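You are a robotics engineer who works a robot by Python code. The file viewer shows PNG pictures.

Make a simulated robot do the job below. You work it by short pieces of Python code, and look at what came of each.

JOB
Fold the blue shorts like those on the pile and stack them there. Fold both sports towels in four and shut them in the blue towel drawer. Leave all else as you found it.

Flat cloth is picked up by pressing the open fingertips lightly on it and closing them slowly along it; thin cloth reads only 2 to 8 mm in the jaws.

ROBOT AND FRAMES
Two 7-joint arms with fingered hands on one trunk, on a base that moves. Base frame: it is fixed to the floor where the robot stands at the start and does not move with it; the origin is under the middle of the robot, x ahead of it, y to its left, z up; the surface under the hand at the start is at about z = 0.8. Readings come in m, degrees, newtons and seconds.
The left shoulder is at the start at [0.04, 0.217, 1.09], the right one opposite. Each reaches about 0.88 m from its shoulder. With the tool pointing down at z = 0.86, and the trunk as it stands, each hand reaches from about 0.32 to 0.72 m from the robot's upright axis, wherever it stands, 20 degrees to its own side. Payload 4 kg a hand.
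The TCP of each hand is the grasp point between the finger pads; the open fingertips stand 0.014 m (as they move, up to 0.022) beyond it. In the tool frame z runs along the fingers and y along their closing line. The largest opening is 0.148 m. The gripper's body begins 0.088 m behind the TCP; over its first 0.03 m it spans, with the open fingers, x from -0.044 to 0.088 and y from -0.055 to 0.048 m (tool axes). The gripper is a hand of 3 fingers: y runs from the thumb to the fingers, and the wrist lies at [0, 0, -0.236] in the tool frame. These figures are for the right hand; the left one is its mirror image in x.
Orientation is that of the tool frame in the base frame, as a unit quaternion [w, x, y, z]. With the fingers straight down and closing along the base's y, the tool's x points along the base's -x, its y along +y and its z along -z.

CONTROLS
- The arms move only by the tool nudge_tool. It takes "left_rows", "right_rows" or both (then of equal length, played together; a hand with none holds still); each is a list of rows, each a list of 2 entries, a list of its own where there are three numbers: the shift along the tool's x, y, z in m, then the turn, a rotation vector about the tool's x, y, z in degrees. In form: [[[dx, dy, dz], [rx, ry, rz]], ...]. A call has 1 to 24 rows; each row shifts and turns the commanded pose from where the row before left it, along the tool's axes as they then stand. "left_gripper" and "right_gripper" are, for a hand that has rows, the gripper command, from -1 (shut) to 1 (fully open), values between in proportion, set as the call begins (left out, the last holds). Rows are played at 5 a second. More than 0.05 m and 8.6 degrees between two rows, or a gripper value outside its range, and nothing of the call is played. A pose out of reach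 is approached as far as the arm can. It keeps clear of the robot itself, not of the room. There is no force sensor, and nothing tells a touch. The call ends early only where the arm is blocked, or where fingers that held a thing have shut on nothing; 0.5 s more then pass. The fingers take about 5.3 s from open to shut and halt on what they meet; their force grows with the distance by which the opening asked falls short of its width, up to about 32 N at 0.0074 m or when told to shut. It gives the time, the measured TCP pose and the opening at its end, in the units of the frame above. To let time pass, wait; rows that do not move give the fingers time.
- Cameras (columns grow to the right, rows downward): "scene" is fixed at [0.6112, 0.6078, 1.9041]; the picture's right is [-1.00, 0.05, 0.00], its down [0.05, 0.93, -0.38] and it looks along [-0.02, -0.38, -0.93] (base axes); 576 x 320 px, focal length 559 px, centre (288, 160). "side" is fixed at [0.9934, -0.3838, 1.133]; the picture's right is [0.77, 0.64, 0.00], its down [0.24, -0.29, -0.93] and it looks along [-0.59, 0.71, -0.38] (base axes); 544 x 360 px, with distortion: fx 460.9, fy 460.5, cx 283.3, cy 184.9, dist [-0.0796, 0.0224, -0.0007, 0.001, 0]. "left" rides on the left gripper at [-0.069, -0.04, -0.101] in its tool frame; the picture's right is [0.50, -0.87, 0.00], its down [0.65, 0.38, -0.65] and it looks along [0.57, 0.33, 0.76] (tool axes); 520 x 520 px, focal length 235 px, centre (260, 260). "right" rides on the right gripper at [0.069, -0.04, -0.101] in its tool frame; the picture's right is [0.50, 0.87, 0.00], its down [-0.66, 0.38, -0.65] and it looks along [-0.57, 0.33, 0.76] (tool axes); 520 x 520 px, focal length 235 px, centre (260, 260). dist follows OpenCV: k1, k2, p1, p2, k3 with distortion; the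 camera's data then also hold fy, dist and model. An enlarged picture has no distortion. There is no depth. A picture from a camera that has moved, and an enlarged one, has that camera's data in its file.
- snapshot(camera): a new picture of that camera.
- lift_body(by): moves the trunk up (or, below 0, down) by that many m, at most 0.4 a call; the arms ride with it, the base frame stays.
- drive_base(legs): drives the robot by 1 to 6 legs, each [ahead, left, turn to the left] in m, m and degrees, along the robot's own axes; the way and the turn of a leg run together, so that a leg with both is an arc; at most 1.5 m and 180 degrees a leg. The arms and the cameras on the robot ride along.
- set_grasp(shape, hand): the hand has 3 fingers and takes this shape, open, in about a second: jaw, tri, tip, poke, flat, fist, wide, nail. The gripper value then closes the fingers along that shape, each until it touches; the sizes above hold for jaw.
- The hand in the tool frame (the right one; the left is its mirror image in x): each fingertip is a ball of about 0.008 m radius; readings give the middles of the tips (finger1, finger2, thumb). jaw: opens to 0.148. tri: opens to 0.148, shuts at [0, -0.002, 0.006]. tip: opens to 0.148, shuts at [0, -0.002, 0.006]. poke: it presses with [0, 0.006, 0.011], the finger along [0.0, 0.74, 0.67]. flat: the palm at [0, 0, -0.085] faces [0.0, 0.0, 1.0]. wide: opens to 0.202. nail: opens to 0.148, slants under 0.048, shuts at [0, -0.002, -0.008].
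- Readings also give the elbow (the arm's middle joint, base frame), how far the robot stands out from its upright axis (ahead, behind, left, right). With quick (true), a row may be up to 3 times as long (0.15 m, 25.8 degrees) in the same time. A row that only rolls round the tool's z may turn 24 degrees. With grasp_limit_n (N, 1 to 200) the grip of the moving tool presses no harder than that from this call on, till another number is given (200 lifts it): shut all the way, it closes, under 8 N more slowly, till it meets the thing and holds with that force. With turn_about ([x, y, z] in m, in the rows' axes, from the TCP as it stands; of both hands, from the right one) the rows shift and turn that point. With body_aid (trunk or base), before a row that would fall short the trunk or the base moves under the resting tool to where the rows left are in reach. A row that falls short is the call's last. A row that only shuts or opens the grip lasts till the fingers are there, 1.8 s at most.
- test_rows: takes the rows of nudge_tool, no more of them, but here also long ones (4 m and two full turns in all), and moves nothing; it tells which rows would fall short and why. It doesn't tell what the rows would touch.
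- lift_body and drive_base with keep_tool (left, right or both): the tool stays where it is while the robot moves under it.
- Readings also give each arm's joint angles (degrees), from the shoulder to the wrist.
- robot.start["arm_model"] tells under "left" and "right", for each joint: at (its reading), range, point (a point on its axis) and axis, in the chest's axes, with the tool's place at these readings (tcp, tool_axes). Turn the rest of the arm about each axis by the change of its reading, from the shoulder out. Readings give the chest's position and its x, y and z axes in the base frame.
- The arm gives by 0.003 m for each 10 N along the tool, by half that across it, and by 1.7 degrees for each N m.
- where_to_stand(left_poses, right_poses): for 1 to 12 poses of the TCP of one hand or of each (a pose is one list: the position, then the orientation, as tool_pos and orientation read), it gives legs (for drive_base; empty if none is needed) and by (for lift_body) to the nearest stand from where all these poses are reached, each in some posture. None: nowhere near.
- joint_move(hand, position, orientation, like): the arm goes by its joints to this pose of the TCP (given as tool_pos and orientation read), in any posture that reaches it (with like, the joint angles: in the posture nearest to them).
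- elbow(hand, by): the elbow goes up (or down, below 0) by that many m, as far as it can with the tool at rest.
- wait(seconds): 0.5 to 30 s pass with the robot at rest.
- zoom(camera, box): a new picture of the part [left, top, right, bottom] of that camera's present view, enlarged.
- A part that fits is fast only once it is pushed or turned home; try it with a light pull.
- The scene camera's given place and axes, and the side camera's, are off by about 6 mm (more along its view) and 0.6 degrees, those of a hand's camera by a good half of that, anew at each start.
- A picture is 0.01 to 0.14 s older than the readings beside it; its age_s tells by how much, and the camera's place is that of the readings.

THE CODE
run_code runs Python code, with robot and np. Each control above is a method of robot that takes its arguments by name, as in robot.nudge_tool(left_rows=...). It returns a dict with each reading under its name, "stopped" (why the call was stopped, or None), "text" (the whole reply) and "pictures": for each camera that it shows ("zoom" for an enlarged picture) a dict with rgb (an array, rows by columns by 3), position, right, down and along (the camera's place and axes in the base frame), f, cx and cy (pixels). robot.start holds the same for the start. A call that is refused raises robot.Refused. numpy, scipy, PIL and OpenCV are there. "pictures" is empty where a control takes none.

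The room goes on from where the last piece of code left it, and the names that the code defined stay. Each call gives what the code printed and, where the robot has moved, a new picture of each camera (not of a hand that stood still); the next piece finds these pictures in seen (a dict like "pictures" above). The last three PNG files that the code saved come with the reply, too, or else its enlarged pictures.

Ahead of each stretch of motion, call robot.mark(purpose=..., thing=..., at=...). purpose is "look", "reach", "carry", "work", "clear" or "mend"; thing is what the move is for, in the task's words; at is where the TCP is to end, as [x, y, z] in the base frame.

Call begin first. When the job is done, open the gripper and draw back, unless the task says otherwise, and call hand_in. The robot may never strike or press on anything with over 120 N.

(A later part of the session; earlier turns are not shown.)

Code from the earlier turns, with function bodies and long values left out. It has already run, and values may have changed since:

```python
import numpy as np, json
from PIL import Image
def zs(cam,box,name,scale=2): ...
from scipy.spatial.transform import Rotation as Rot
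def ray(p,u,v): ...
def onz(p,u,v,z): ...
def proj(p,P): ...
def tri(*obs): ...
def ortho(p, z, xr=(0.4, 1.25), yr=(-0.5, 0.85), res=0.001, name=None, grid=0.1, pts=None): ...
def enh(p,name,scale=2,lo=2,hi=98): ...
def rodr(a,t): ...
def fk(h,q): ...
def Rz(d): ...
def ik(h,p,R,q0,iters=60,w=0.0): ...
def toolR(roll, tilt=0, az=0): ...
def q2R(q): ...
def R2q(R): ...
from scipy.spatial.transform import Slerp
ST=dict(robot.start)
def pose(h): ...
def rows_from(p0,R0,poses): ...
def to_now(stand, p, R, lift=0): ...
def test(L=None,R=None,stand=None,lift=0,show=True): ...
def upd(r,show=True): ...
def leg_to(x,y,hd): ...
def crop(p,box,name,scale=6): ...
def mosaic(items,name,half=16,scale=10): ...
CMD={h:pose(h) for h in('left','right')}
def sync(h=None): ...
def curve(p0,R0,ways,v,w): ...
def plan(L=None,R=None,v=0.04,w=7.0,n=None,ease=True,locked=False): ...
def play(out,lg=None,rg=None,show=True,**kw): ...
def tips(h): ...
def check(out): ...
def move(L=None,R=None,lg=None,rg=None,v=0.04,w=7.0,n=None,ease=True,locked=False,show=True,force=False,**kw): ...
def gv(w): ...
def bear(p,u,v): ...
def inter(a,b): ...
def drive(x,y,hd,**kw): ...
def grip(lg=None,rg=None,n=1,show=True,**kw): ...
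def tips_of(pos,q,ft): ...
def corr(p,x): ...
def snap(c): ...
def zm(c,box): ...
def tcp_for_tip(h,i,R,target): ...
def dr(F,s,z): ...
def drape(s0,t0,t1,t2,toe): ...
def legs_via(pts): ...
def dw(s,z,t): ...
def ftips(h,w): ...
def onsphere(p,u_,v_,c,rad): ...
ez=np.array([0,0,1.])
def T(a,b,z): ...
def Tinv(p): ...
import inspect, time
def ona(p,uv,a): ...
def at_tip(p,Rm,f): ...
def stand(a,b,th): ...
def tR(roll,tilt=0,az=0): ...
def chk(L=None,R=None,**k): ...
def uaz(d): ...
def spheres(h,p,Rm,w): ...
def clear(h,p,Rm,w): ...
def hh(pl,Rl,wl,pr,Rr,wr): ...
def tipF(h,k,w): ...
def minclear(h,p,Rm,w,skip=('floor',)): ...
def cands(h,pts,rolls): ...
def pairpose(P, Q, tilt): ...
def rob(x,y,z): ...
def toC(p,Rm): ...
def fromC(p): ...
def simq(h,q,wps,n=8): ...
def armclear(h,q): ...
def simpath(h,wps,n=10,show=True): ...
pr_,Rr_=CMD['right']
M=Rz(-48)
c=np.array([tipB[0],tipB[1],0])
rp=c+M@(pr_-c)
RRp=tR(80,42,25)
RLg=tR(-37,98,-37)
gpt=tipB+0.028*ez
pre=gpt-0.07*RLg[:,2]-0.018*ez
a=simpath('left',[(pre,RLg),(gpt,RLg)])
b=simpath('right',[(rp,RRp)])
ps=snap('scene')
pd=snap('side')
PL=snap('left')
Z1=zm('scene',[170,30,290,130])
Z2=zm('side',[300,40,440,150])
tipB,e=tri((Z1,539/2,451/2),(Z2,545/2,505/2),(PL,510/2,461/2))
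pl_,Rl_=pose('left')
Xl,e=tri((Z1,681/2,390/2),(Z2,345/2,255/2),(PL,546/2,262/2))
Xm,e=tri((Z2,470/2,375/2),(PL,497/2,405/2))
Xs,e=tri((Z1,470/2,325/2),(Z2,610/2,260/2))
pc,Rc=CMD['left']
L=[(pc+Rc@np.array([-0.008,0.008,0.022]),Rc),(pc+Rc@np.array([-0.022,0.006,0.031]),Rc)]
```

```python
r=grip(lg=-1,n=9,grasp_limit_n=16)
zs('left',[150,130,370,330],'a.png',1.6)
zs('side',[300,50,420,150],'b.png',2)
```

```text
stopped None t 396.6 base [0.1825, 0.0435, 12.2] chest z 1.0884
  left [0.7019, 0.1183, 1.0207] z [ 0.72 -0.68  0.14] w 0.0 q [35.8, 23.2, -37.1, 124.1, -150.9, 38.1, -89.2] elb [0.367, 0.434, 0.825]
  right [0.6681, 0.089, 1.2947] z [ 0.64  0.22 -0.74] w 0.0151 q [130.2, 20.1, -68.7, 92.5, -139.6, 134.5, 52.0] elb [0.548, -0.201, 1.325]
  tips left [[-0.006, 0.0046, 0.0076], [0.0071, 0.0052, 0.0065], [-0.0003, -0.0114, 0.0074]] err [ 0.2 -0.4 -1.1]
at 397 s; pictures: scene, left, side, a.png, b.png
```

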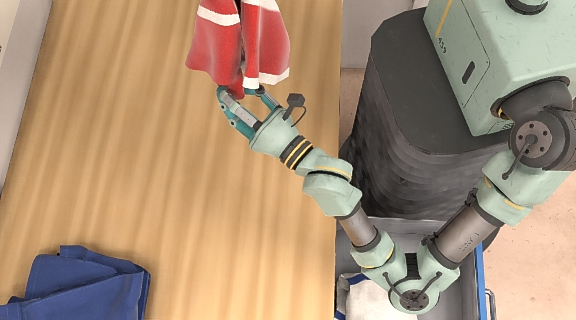

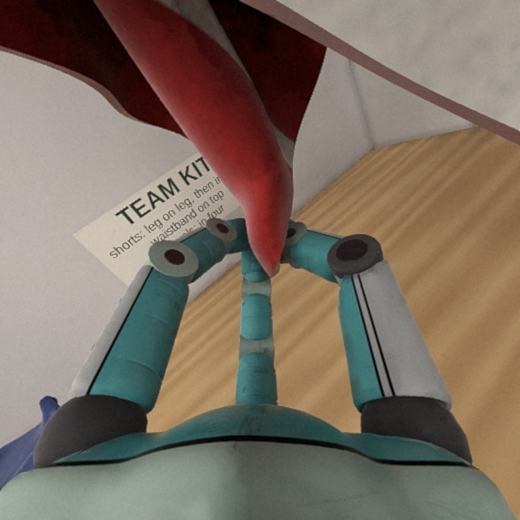

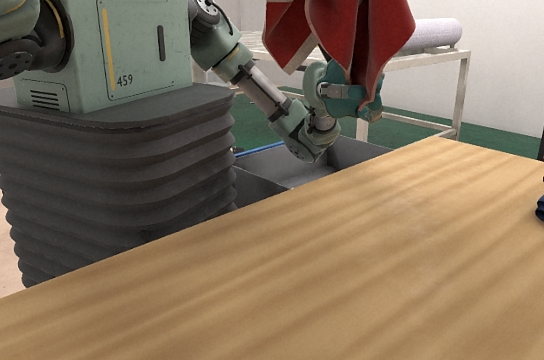

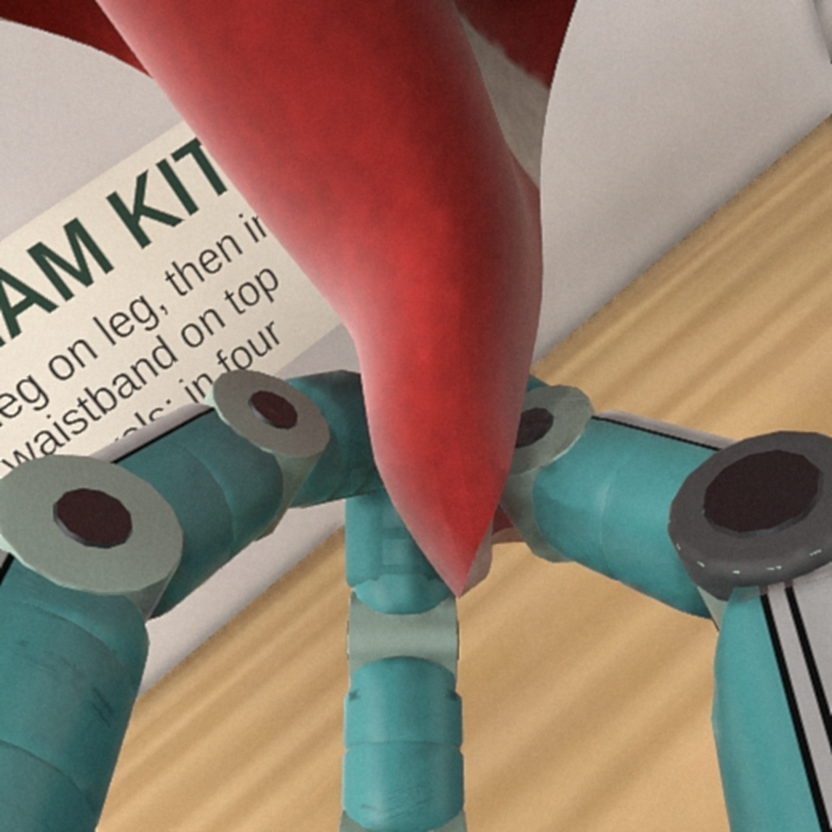

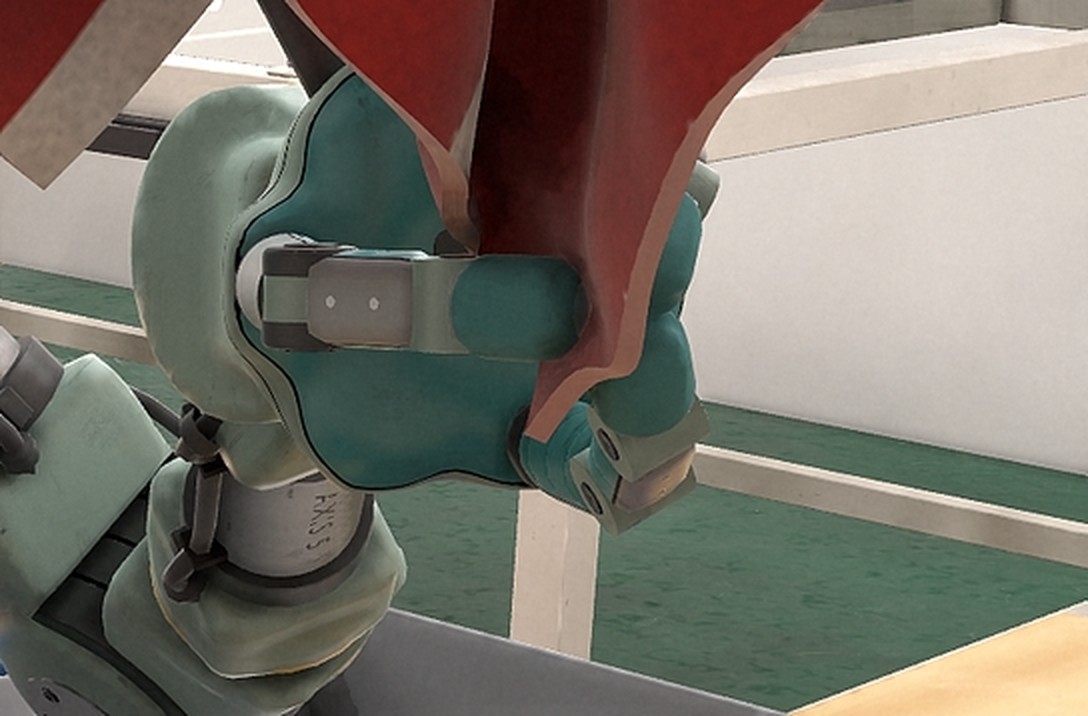

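```python
def rR(roll,tilt=0,az=0):
    h=ST['robot x, y, heading'][2];return toolR(roll+h,tilt,az+h)
def robi(p):
    bx,by,bh=ST['robot x, y, heading'];return Rz(-bh)@(np.array(p)-[bx,by,0])
print(robi(pose('left')[0]),robi(pose('right')[0]))
L=[(rob(0.51,0.085,1.09),rR(-60,75,-50)),(rob(0.50,0.14,1.25),rR(-70,55,-30)),(rob(0.50,0.11,1.41),rR(-80,52,-5))]
R=[(rob(0.485,-0.07,1.29),rR(64,42,9)),(rob(0.49,-0.09,1.28),rR(66,42,15)),(rob(0.50,-0.10,1.25),rR(70,45,25))]
simpath('left',L);simpath('right',R)
out=plan(L,R,locked=True,v=0.035)
print([round(float(np.linalg.norm(a[0]-b[0])),3) for a,b in zip(out['left'],out['right'])],min(hh(*a,0.0,*b,0.015) for a,b in zip(out['left'],out['right'])))
chk(L,R,locked=True,v=0.035);
```

```text
[ 0.52347691 -0.03665139  1.0207    ] [ 0.48424844 -0.0581469   1.2947    ]
   left [61.0, 47.0, -36.0, 131.0, -134.0, 67.0, -93.0] 0.0001 elbow [-0.17, 0.547, 0.984]
   left [112.0, 44.0, -56.0, 112.0, -127.0, 106.0, -121.0] 0.0001 elbow [-0.153, 0.533, 1.209]
   left [144.0, 23.0, -80.0, 76.0, -130.0, 122.0, -156.0] 0.0002 elbow [-0.165, 0.4, 1.375]
  min clear {'table': 0.064, 'front': 0.079, 'near': 0.103, 'far': 0.135, 'wall': 0.726}
   right [129.0, 22.0, -68.0, 93.0, -139.0, 133.0, 50.0] 0.0 elbow [0.102, -0.204, 1.315]
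   right [125.0, 26.0, -65.0, 96.0, -137.0, 131.0, 49.0] 0.0001 elbow [0.115, -0.228, 1.293]
   right [115.0, 31.0, -57.0, 103.0, -136.0, 124.0, 51.0] 0.0002 elbow [0.14, -0.252, 1.242]
  min clear {'table': 0.34, 'front': 0.668, 'near': 0.612, 'far': 0.869, 'wall': 0.235}
[0.273, 0.267, 0.262, 0.258, 0.252, 0.245, 0.239, 0.235, 0.233, 0.232, 0.232, 0.237, 0.245, 0.257, 0.264] (0.131, 'cam', 'base')
15 every row is in reach
at 397 s; pictures: scene, side
```

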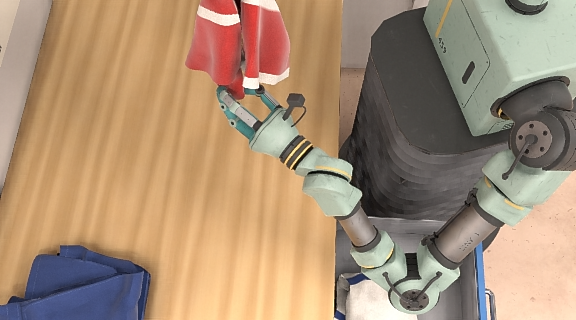

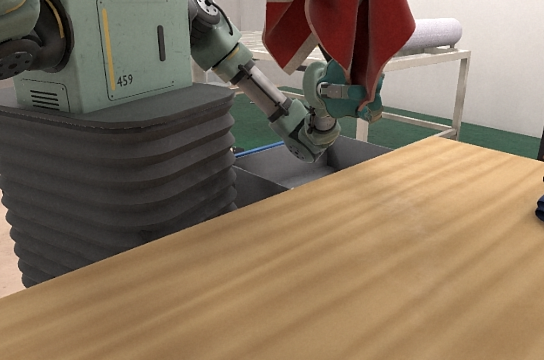

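```python
R[-1]=(rob(0.50,-0.075,1.25),rR(70,45,25));R[1]=(rob(0.49,-0.08,1.28),rR(66,42,15))
robot.mark(purpose='work',thing='red sports towel',at=L[-1][0].round(3).tolist())
r=move(L,R,locked=True,v=0.035)
print(ST['left_fingertips'])
PLa=snap('left');PRa_=snap('right')
Image.fromarray(np.hstack([PLa['rgb'],PRa_['rgb']])).save('c.png')
```

```text
stopped None t 400.2 base [0.1825, 0.0435, 12.2] chest z 1.0882
  left [0.6486, 0.2553, 1.409] z [ 0.78  0.1  -0.62] w 0.0 q [145.3, 22.3, -80.7, 76.0, -128.8, 121.1, -155.6] elb [0.346, 0.413, 1.379]
  right [0.6873, 0.0744, 1.2501] z [ 0.56  0.43 -0.71] w 0.0151 q [116.2, 28.6, -57.8, 103.1, -136.4, 124.5, 53.8] elb [0.588, -0.247, 1.25]
  err left [ 0.6 -1.4 -1. ] deg 0.4 tips [[0.6586, 0.2543, 1.4097], [0.6558, 0.2645, 1.4063], [0.6485, 0.2528, 1.397]]
  err right [ 0.2 -1.5  0.1] deg 0.2 tips [[0.6906, 0.0586, 1.2384], [0.6773, 0.0826, 1.2452], [0.6985, 0.0732, 1.2524]]
[[-0.0039, 0.0058, 0.0073], [0.0072, 0.005, 0.0082], [0.0, -0.01, 0.0071]]
at 400 s; pictures: scene, right, left, side, c.png
```

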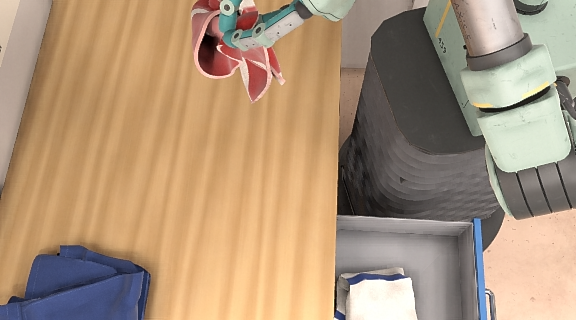

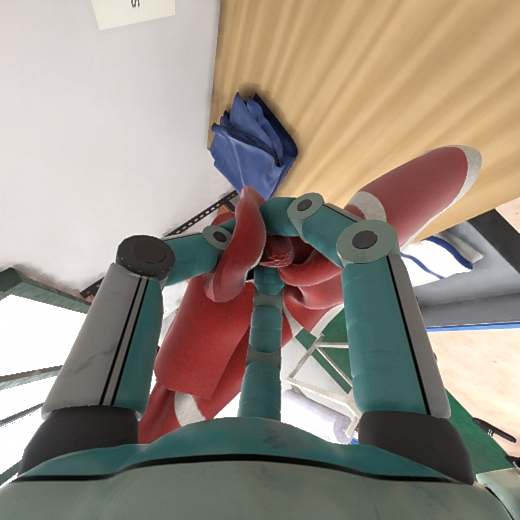

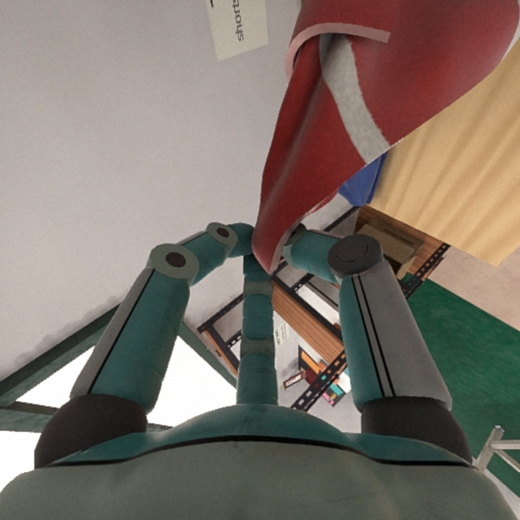

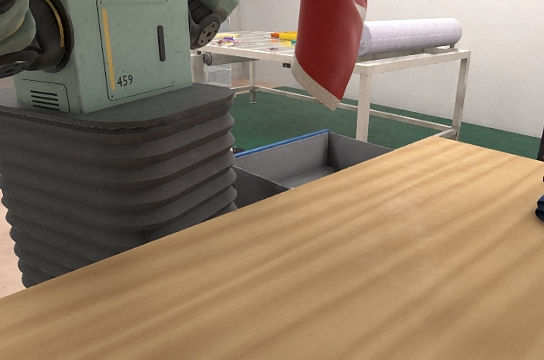

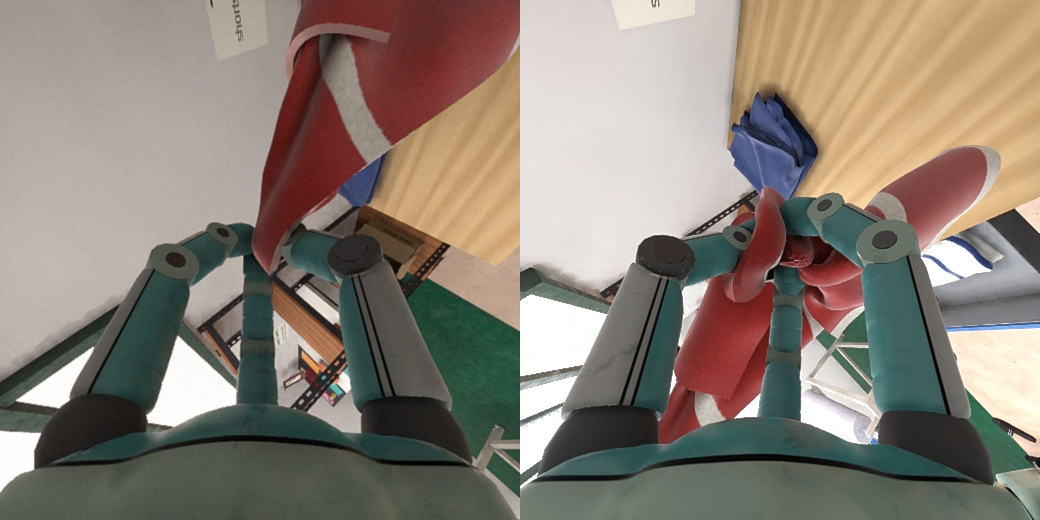

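```python
pc,Rc=CMD['right']
R=[(pc-0.06*Rc[:,2]+0.01*ez,Rc),(rob(0.44,-0.15,1.15),rR(62,52,42)),(rob(0.43,-0.10,1.01),rR(55,62,55))]
assert simpath('right',R)>0.02
robot.mark(purpose='clear',thing='red sports towel',at=R[0][0].round(3).tolist())
r=grip(rg=gv(0.055),n=5,show=False)
robot.mark(purpose='reach',thing='red sports towel',at=rob(0.5,0.08,0.95).round(3).tolist())
r=move(R=R,v=0.035)
r=upd(robot.wait(seconds=1.5),False)
ps=snap('scene'); pd=snap('side');PRb=snap('right')
Image.fromarray(ps['rgb']).resize((1152,640),Image.LANCZOS).save('a.png')
Image.fromarray(pd['rgb']).resize((1088,720),Image.LANCZOS).save('b.png')
Image.fromarray(PRb['rgb']).resize((1040,1040),Image.LANCZOS).save('c.png')
```

```text
right [124.0, 29.0, -58.0, 99.0, -133.0, 129.0, 50.0] 0.0002 elbow [0.115, -0.248, 1.287]
   right [87.0, 46.0, -32.0, 130.0, -128.0, 115.0, 71.0] 0.0001 elbow [0.145, -0.34, 1.098]
   right [47.0, 43.0, -21.0, 141.0, -136.0, 93.0, 83.0] 0.0138 elbow [0.098, -0.341, 0.919]
  min clear {'table': 0.051, 'front': 0.601, 'near': 0.492, 'far': 0.811, 'wall': 0.146}
Traceback (most recent call last):
  File "code174", line 4, in <module>
    assert simpath('right',R)>0.02
           ^^^^^^^^^^^^^^^^^^^^^^^
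AssertionError
at 400 s; pictures: none, as the robot has not moved
```

```python
R=[(pc-0.06*Rc[:,2]+0.01*ez,Rc),(rob(0.47,-0.13,1.15),rR(66,50,50)),(rob(0.49,-0.07,1.02),rR(68,60,68))]
assert simpath('right',R)>0.02
robot.mark(purpose='clear',thing='red sports towel',at=R[0][0].round(3).tolist())
r=grip(rg=gv(0.055),n=5,show=False)
robot.mark(purpose='reach',thing='red sports towel',at=rob(0.5,0.08,0.95).round(3).tolist())
r=move(R=R,v=0.035)
r=upd(robot.wait(seconds=1.5),False)
ps=snap('scene'); pd=snap('side');PRb=snap('right')
Image.fromarray(ps['rgb']).resize((1152,640),Image.LANCZOS).save('a.png')
Image.fromarray(pd['rgb']).resize((1088,720),Image.LANCZOS).save('b.png')
Image.fromarray(PRb['rgb']).resize((1040,1040),Image.LANCZOS).save('c.png')
```

```text
right [124.0, 29.0, -58.0, 99.0, -133.0, 129.0, 50.0] 0.0002 elbow [0.115, -0.248, 1.287]
   right [86.0, 42.0, -35.0, 120.0, -126.0, 113.0, 63.0] 0.0 elbow [0.156, -0.315, 1.093]
   right [55.0, 36.0, -27.0, 121.0, -124.0, 92.0, 61.0] 0.0 elbow [0.129, -0.292, 0.936]
  min clear {'table': 0.068, 'front': 0.596, 'near': 0.483, 'far': 0.786, 'wall': 0.172}
stopped None t 405.7 base [0.1825, 0.0435, 12.2] chest z 1.0882
  left [0.6485, 0.2548, 1.4092] z [ 0.78  0.1  -0.62] w 0.0 q [145.3, 22.4, -80.6, 76.2, -128.8, 121.1, -155.5] elb [0.345, 0.414, 1.379]
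  right [0.6765, 0.0777, 1.02] z [ 0.15  0.85 -0.5 ] w 0.0554 q [56.3, 38.1, -29.0, 122.1, -121.7, 89.4, 63.0] elb [0.571, -0.313, 0.946]
  err right [ 0.3 -0.9  0. ] deg 0.1 tips [[0.6562, 0.0713, 0.9905], [0.6617, 0.1017, 1.0445], [0.713, 0.0771, 1.0174]]
at 407 s; pictures: scene, right, side, a.png, b.png, c.png
```

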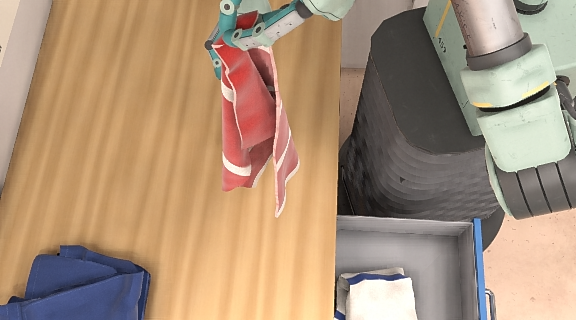

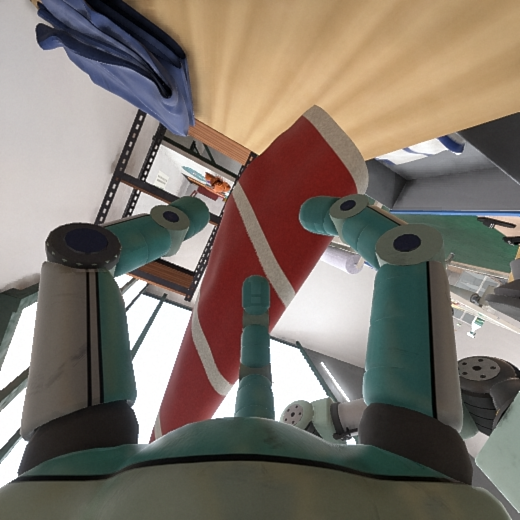

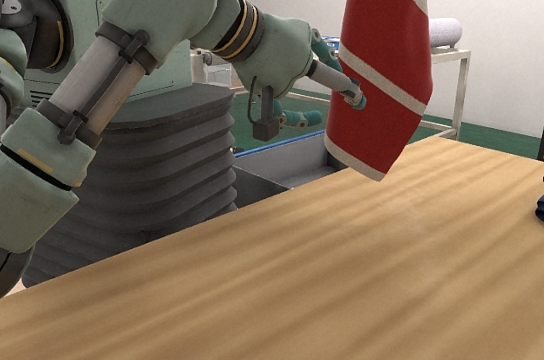

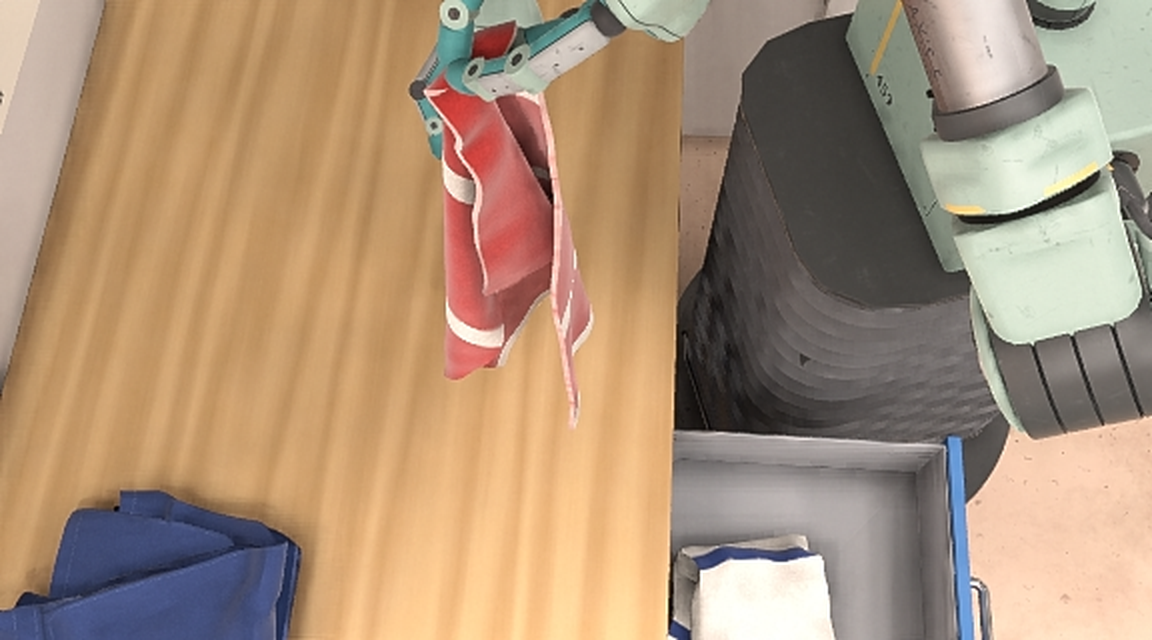

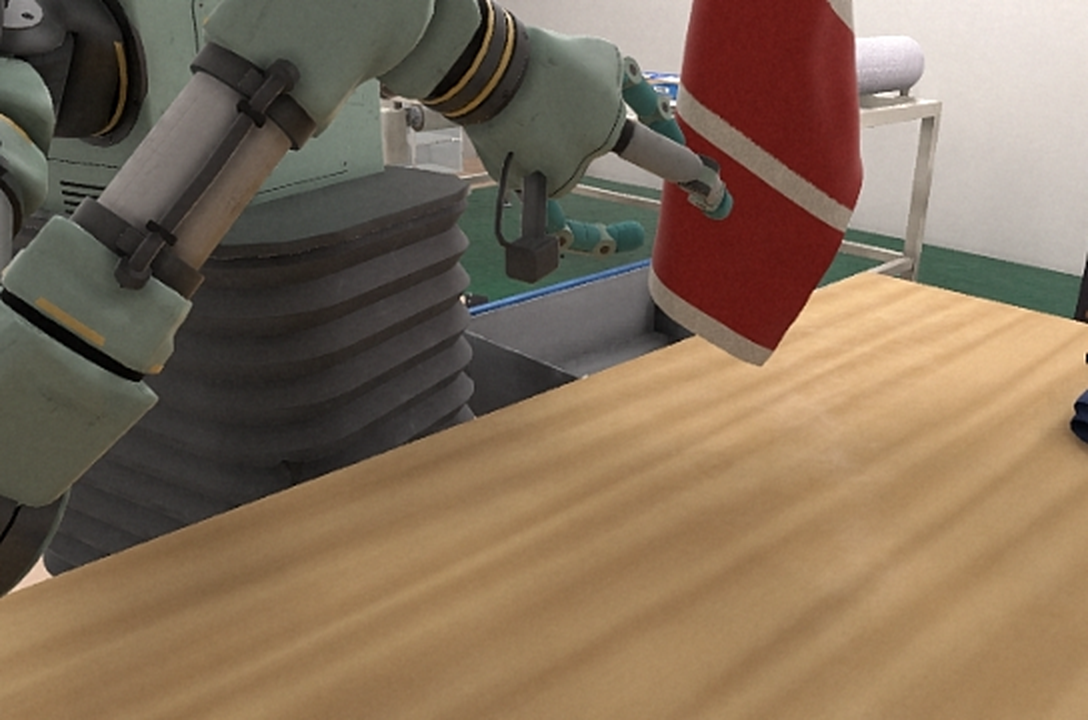

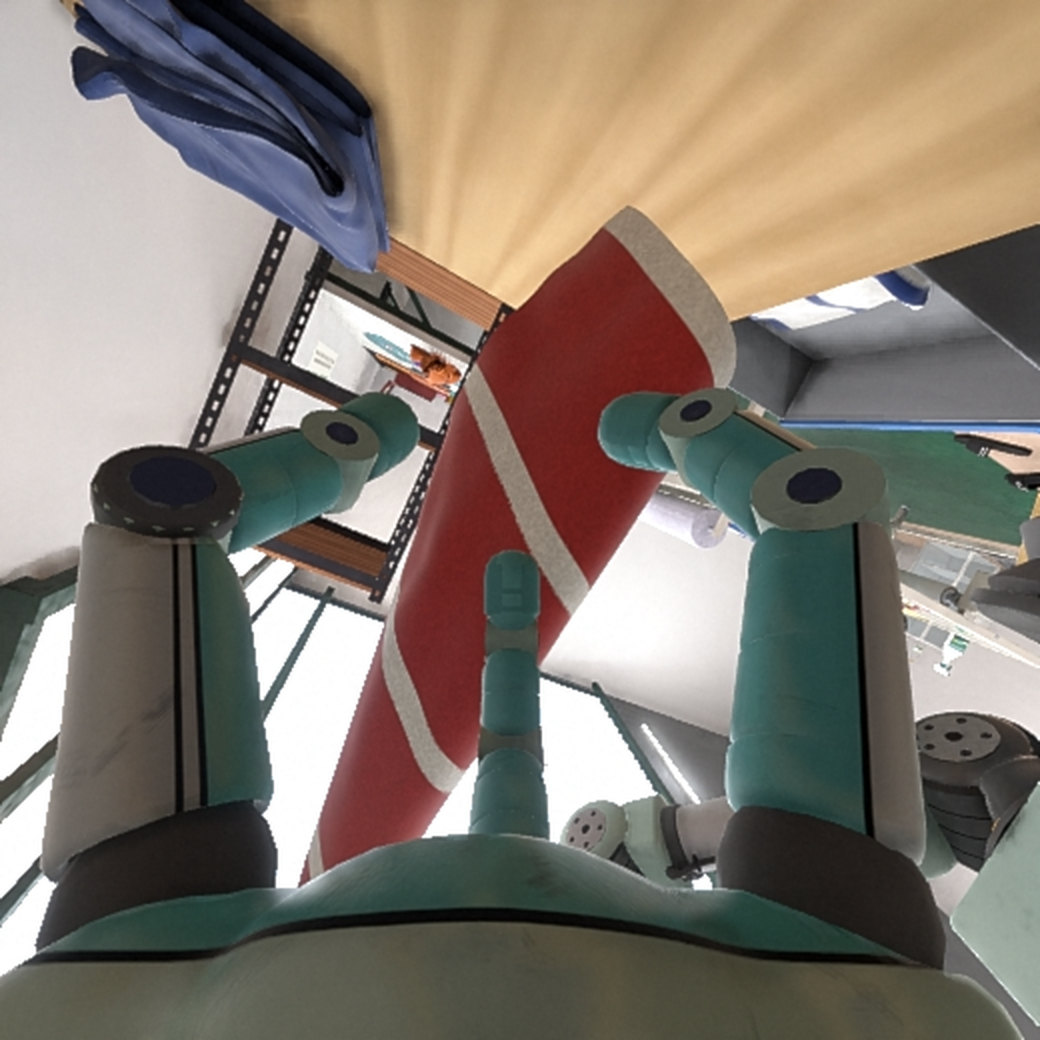

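```python
Dp,e=tri((pd,763/2,366/2),(PRb,632/2,206/2),(ps,499/2,367/2));print('D',robi(Dp).round(3),np.round(e,4))
pl_=pose('left')[0];o,d=ray(ps,574/2,430/2)
for t in np.linspace(0.95,1.08,14):
    X=o+t*d
    if abs(np.linalg.norm(X-pl_)-0.478)<0.012: print('C?',robi(X).round(3),round(float(np.linalg.norm(X-pl_)),3))
L=[(rob(0.465,0.135,1.39),rR(-48,24,0)),(rob(0.45,0.15,1.378),rR(20,17,0)),(rob(0.45,0.15,1.378),rR(92,17,0))]
R=[(rob(0.44,-0.07,0.98),rR(80,55,80))]
print(simpath('left',L),simpath('right',R));chk(L,R,w=8);
```

```text
D [0.518 0.079 0.857] [0.0008 0.003  0.003 ]
C? [0.472 0.187 0.949] 0.468
C? [0.471 0.185 0.94 ] 0.477
C? [0.47  0.182 0.93 ] 0.486
   left [151.0, 12.0, -100.0, 47.0, -123.0, 149.0, -162.0] 0.0002 elbow [-0.165, 0.332, 1.405]
   left [152.0, 13.0, -106.0, 45.0, -126.0, 161.0, -107.0] 0.0003 elbow [-0.166, 0.334, 1.405]
   left [152.0, 13.0, -106.0, 45.0, -126.0, 161.0, -35.0] 0.0003 elbow [-0.166, 0.334, 1.405]
  min clear {'table': 0.482, 'front': 0.462, 'near': 0.468, 'far': 0.551, 'wall': 0.725}
   right [54.0, 40.0, -32.0, 123.0, -114.0, 92.0, 52.0] 0.0002 elbow [0.12, -0.317, 0.937]
  min clear {'table': 0.069, 'front': 0.604, 'near': 0.468, 'far': 0.779, 'wall': 0.17}
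0.462 0.069
24 every row is in reach
at 410 s; pictures: scene, side
```

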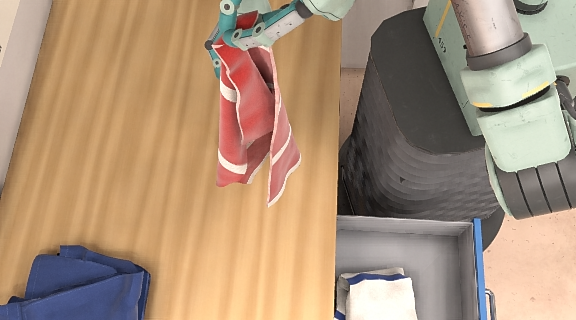

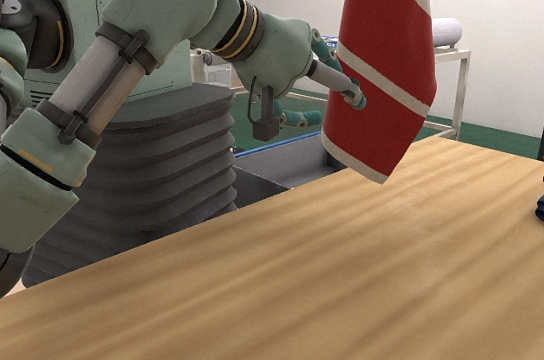

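```python
L=[(rob(0.47,0.135,1.39),rR(-48,27,0)),(rob(0.46,0.15,1.38),rR(20,21,0)),(rob(0.46,0.15,1.38),rR(92,21,0))]
R=[(rob(0.46,-0.07,0.975),rR(80,55,80))]
assert min(simpath('left',L),simpath('right',R))>0.02
robot.mark(purpose='work',thing='red sports towel',at=L[-1][0].round(3).tolist())
r=move(L,R,w=8,rg=gv(0.045))
r=upd(robot.wait(seconds=2.0),False)
ps=snap('scene'); pd=snap('side');PRb=snap('right')
Image.fromarray(ps['rgb']).resize((1152,640),Image.LANCZOS).save('a.png')
Image.fromarray(pd['rgb']).resize((1088,720),Image.LANCZOS).save('b.png')
Image.fromarray(PRb['rgb']).resize((1040,1040),Image.LANCZOS).save('c.png')
```

```text
left [150.0, 14.0, -96.0, 51.0, -124.0, 146.0, -157.0] 0.0003 elbow [-0.166, 0.345, 1.401]
   left [149.0, 15.0, -95.0, 48.0, -136.0, 161.0, -103.0] 0.0001 elbow [-0.159, 0.349, 1.396]
   left [149.0, 15.0, -95.0, 48.0, -136.0, 161.0, -31.0] 0.0003 elbow [-0.159, 0.349, 1.396]
  min clear {'table': 0.481, 'front': 0.462, 'near': 0.468, 'far': 0.55, 'wall': 0.725}
   right [54.0, 39.0, -33.0, 119.0, -114.0, 91.0, 48.0] 0.0002 elbow [0.123, -0.31, 0.938]
  min clear {'table': 0.07, 'front': 0.603, 'near': 0.465, 'far': 0.774, 'wall': 0.177}
stopped None t 416.6 base [0.1825, 0.0435, 12.2] chest z 1.0875
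  left [0.6006, 0.2863, 1.3793] z [ 0.35  0.08 -0.93] w 0.0 q [150.8, 14.5, -99.2, 48.5, -127.6, 155.9, -27.4] elb [0.342, 0.363, 1.401]
  right [0.6474, 0.0713, 0.9746] z [-0.03  0.82 -0.57] w 0.0439 q [53.8, 39.3, -31.9, 119.6, -114.0, 92.4, 48.0] elb [0.563, -0.32, 0.936]
  err left [ 0.2 -1.  -0.7] deg 0.3 tips [[0.5975, 0.2924, 1.3713], [0.597, 0.2814, 1.3699], [0.6133, 0.2895, 1.377]]
  err right [ 0.5 -1.  -0.4] deg 0.2 tips [[0.6326, 0.0608, 0.9503], [0.6315, 0.0904, 0.9923], [0.6771, 0.0772, 0.9709]]
at 419 s; pictures: scene, right, left, side, a.png, b.png, c.png
```

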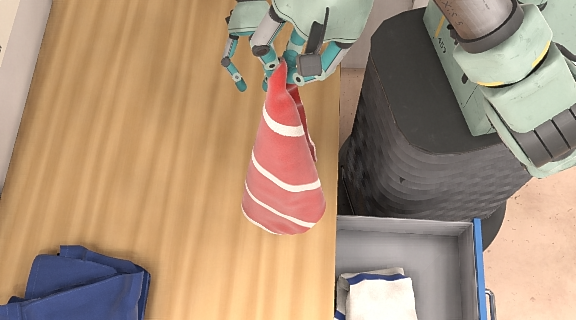

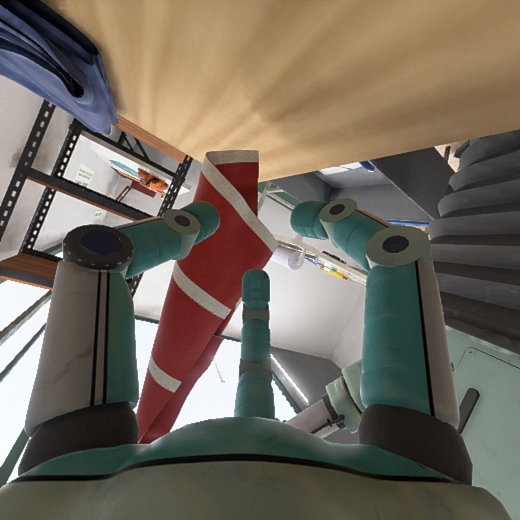

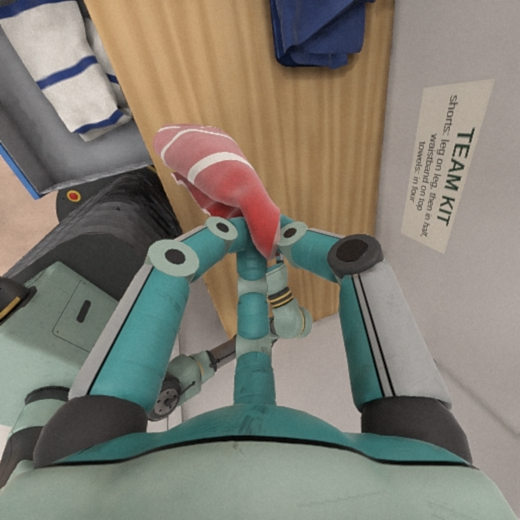

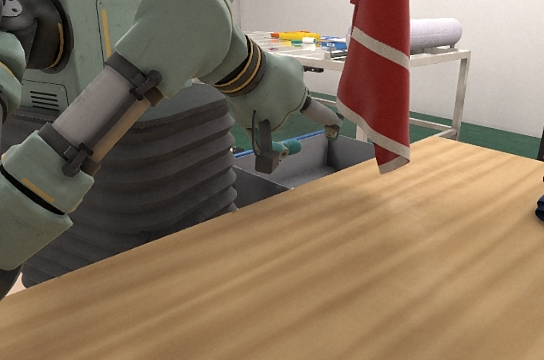

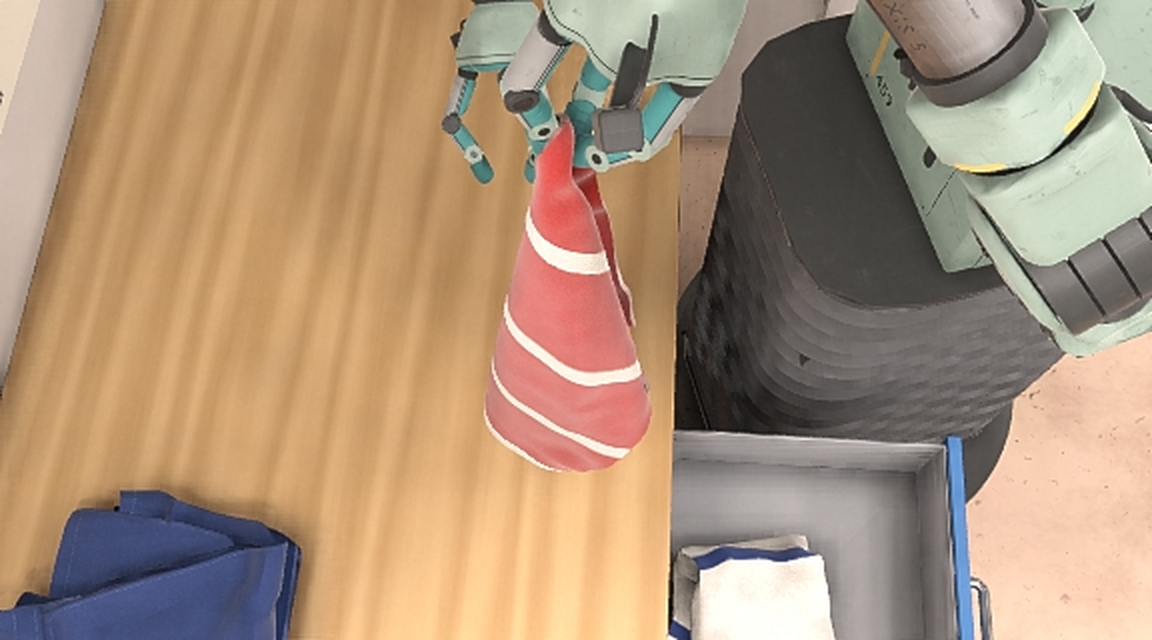

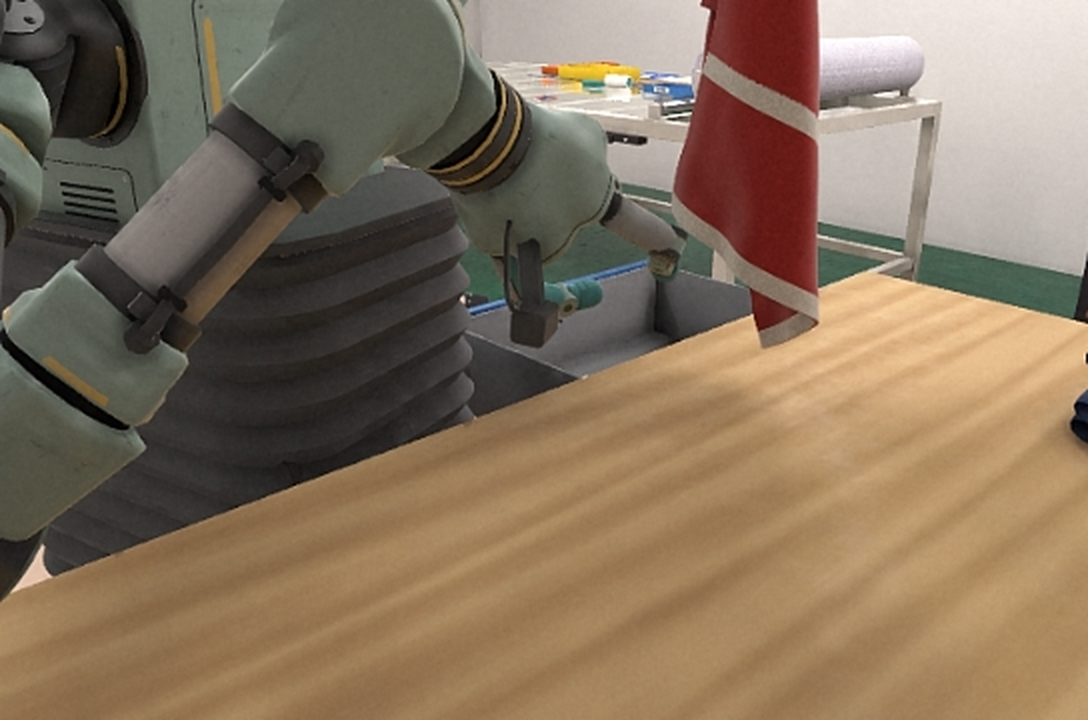

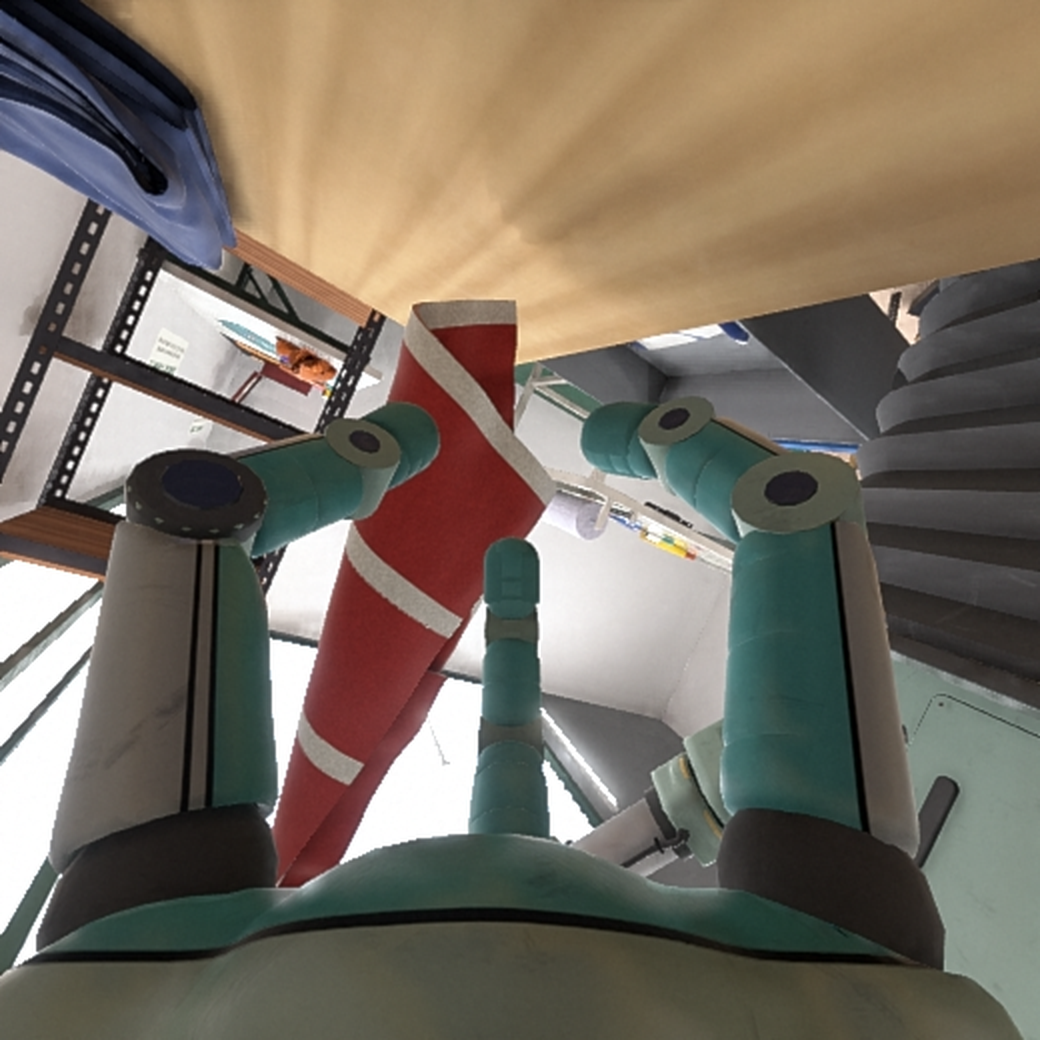

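```python
C1,e=tri((pd,673/2,214/2),(PRb,557/2,484/2));print('C',robi(C1).round(3),np.round(e,4))
for nm,u1,u2 in[('s3 end',(705,62),(455,628)),('D',(764,347),(516,301)),('bend',(818,322),(413,304))]:
    X,e=tri((pd,u1[0]/2,u1[1]/2),(PRb,u2[0]/2,u2[1]/2));print(nm,robi(X).round(3),np.round(e,4))
ims=[]
for k in range(4):
    p_=snap('right');ims.append(p_['rgb'][130:370,160:330]);time.sleep(0.35)
Image.fromarray(np.hstack(ims)).resize((1360,480),Image.LANCZOS).save('a.png')
pd2=zm('side',[310,20,430,190]);Image.fromarray(pd2['rgb']).resize((pd2['rgb'].shape[1]*2,pd2['rgb'].shape[0]*2),Image.LANCZOS).save('b.png')
zs('left',[130,100,300,270],'c.png',1.6)
```

```text
C [0.408 0.151 0.951] [0.0002 0.0002]
s3 end [0.434 0.141 1.079] [0.0012 0.0012]
D [0.491 0.176 0.835] [0.0001 0.0001]
bend [0.548 0.121 0.886] [0.0012 0.0012]
at 423 s; pictures: a.png, b.png, c.png
```

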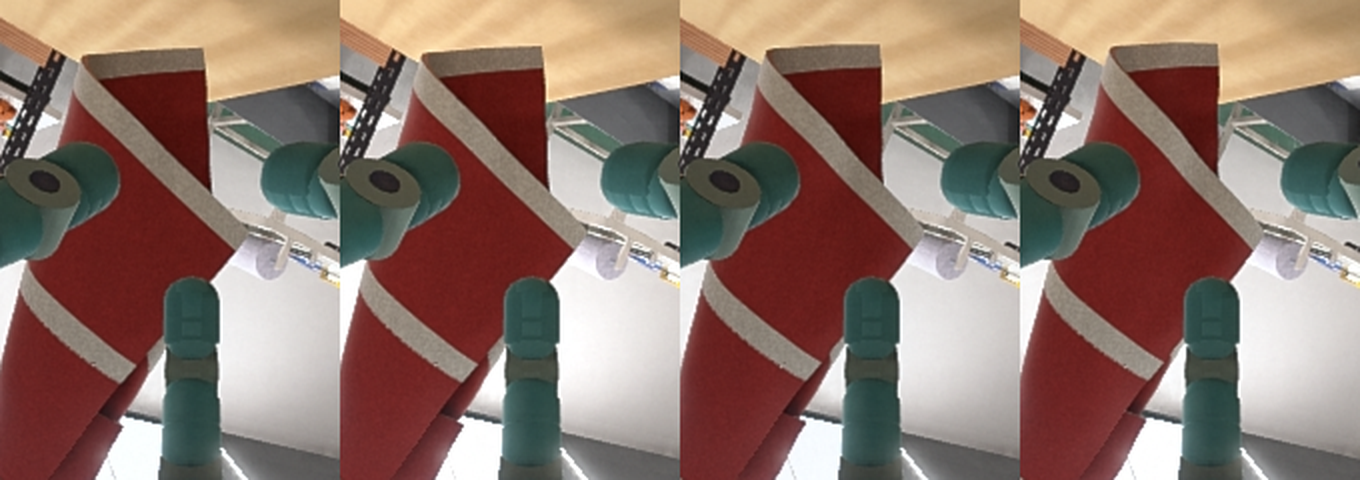

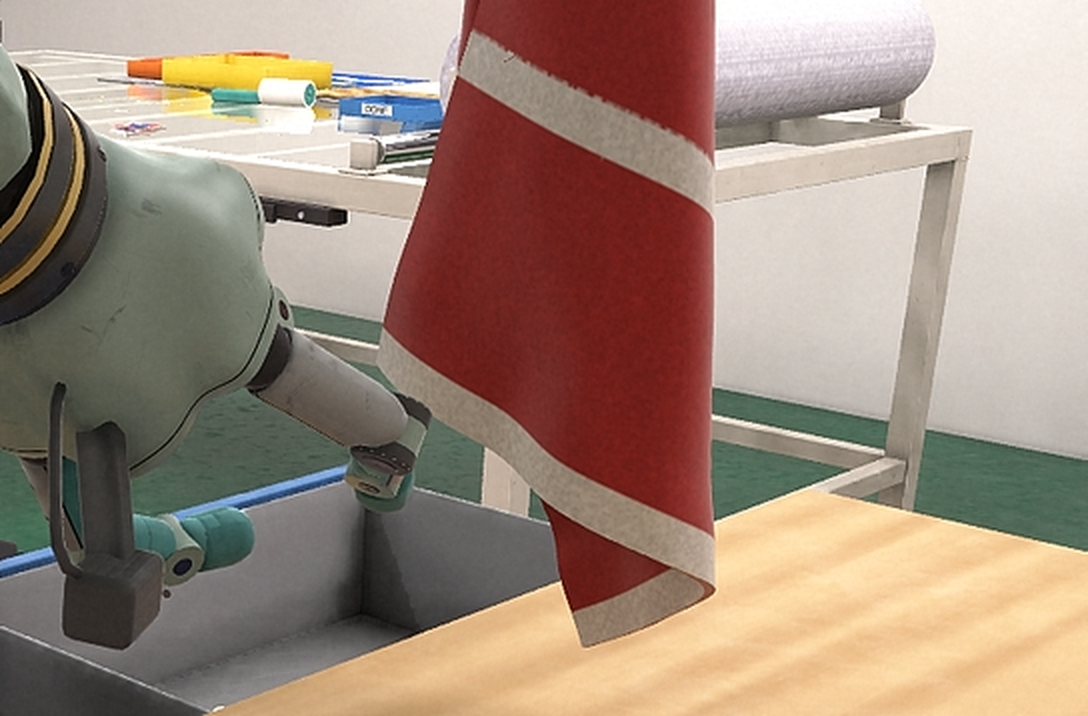

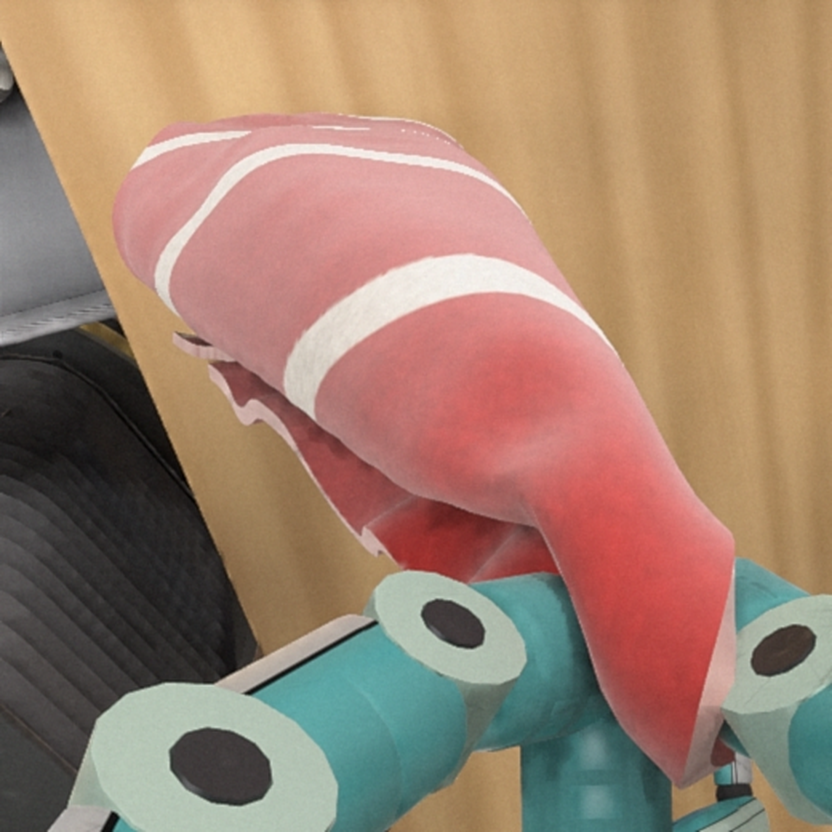

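```python
L=[(rob(0.48,0.135,1.385),rR(157,24,0))]
assert simpath('left',L)>0.02
robot.mark(purpose='work',thing='red sports towel',at=L[-1][0].round(3).tolist())
r=move(L,w=7)
r=upd(robot.wait(seconds=2.0),False)
ps=snap('scene'); pd=snap('side');PRb=snap('right')
Image.fromarray(ps['rgb']).resize((1152,640),Image.LANCZOS).save('a.png')
Image.fromarray(pd['rgb']).resize((1088,720),Image.LANCZOS).save('b.png')
Image.fromarray(PRb['rgb']).resize((1040,1040),Image.LANCZOS).save('c.png')
```

```text
left [146.0, 12.0, -89.0, 44.0, -144.0, 161.0, 32.0] 0.0003 elbow [-0.14, 0.334, 1.39]
  min clear {'table': 0.481, 'front': 0.472, 'near': 0.472, 'far': 0.577, 'wall': 0.756}
stopped None t 425.4 base [0.1825, 0.0435, 12.2] chest z 1.0887
  left [0.6231, 0.2754, 1.3846] z [ 0.4   0.09 -0.91] w 0.0 q [149.7, 11.5, -98.6, 45.0, -125.7, 150.2, 41.3] elb [0.353, 0.346, 1.401]
  right [0.6472, 0.0713, 0.9746] z [-0.03  0.82 -0.57] w 0.0439 q [53.7, 39.3, -31.9, 119.7, -114.1, 92.2, 48.0] elb [0.562, -0.321, 0.937]
  err left [-0.  -1.5 -0.4] deg 0.2 tips [[0.6196, 0.2729, 1.3734], [0.6276, 0.2685, 1.3799], [0.6275, 0.2871, 1.3802]]
at 428 s; pictures: scene, left, side, a.png, b.png, c.png
```

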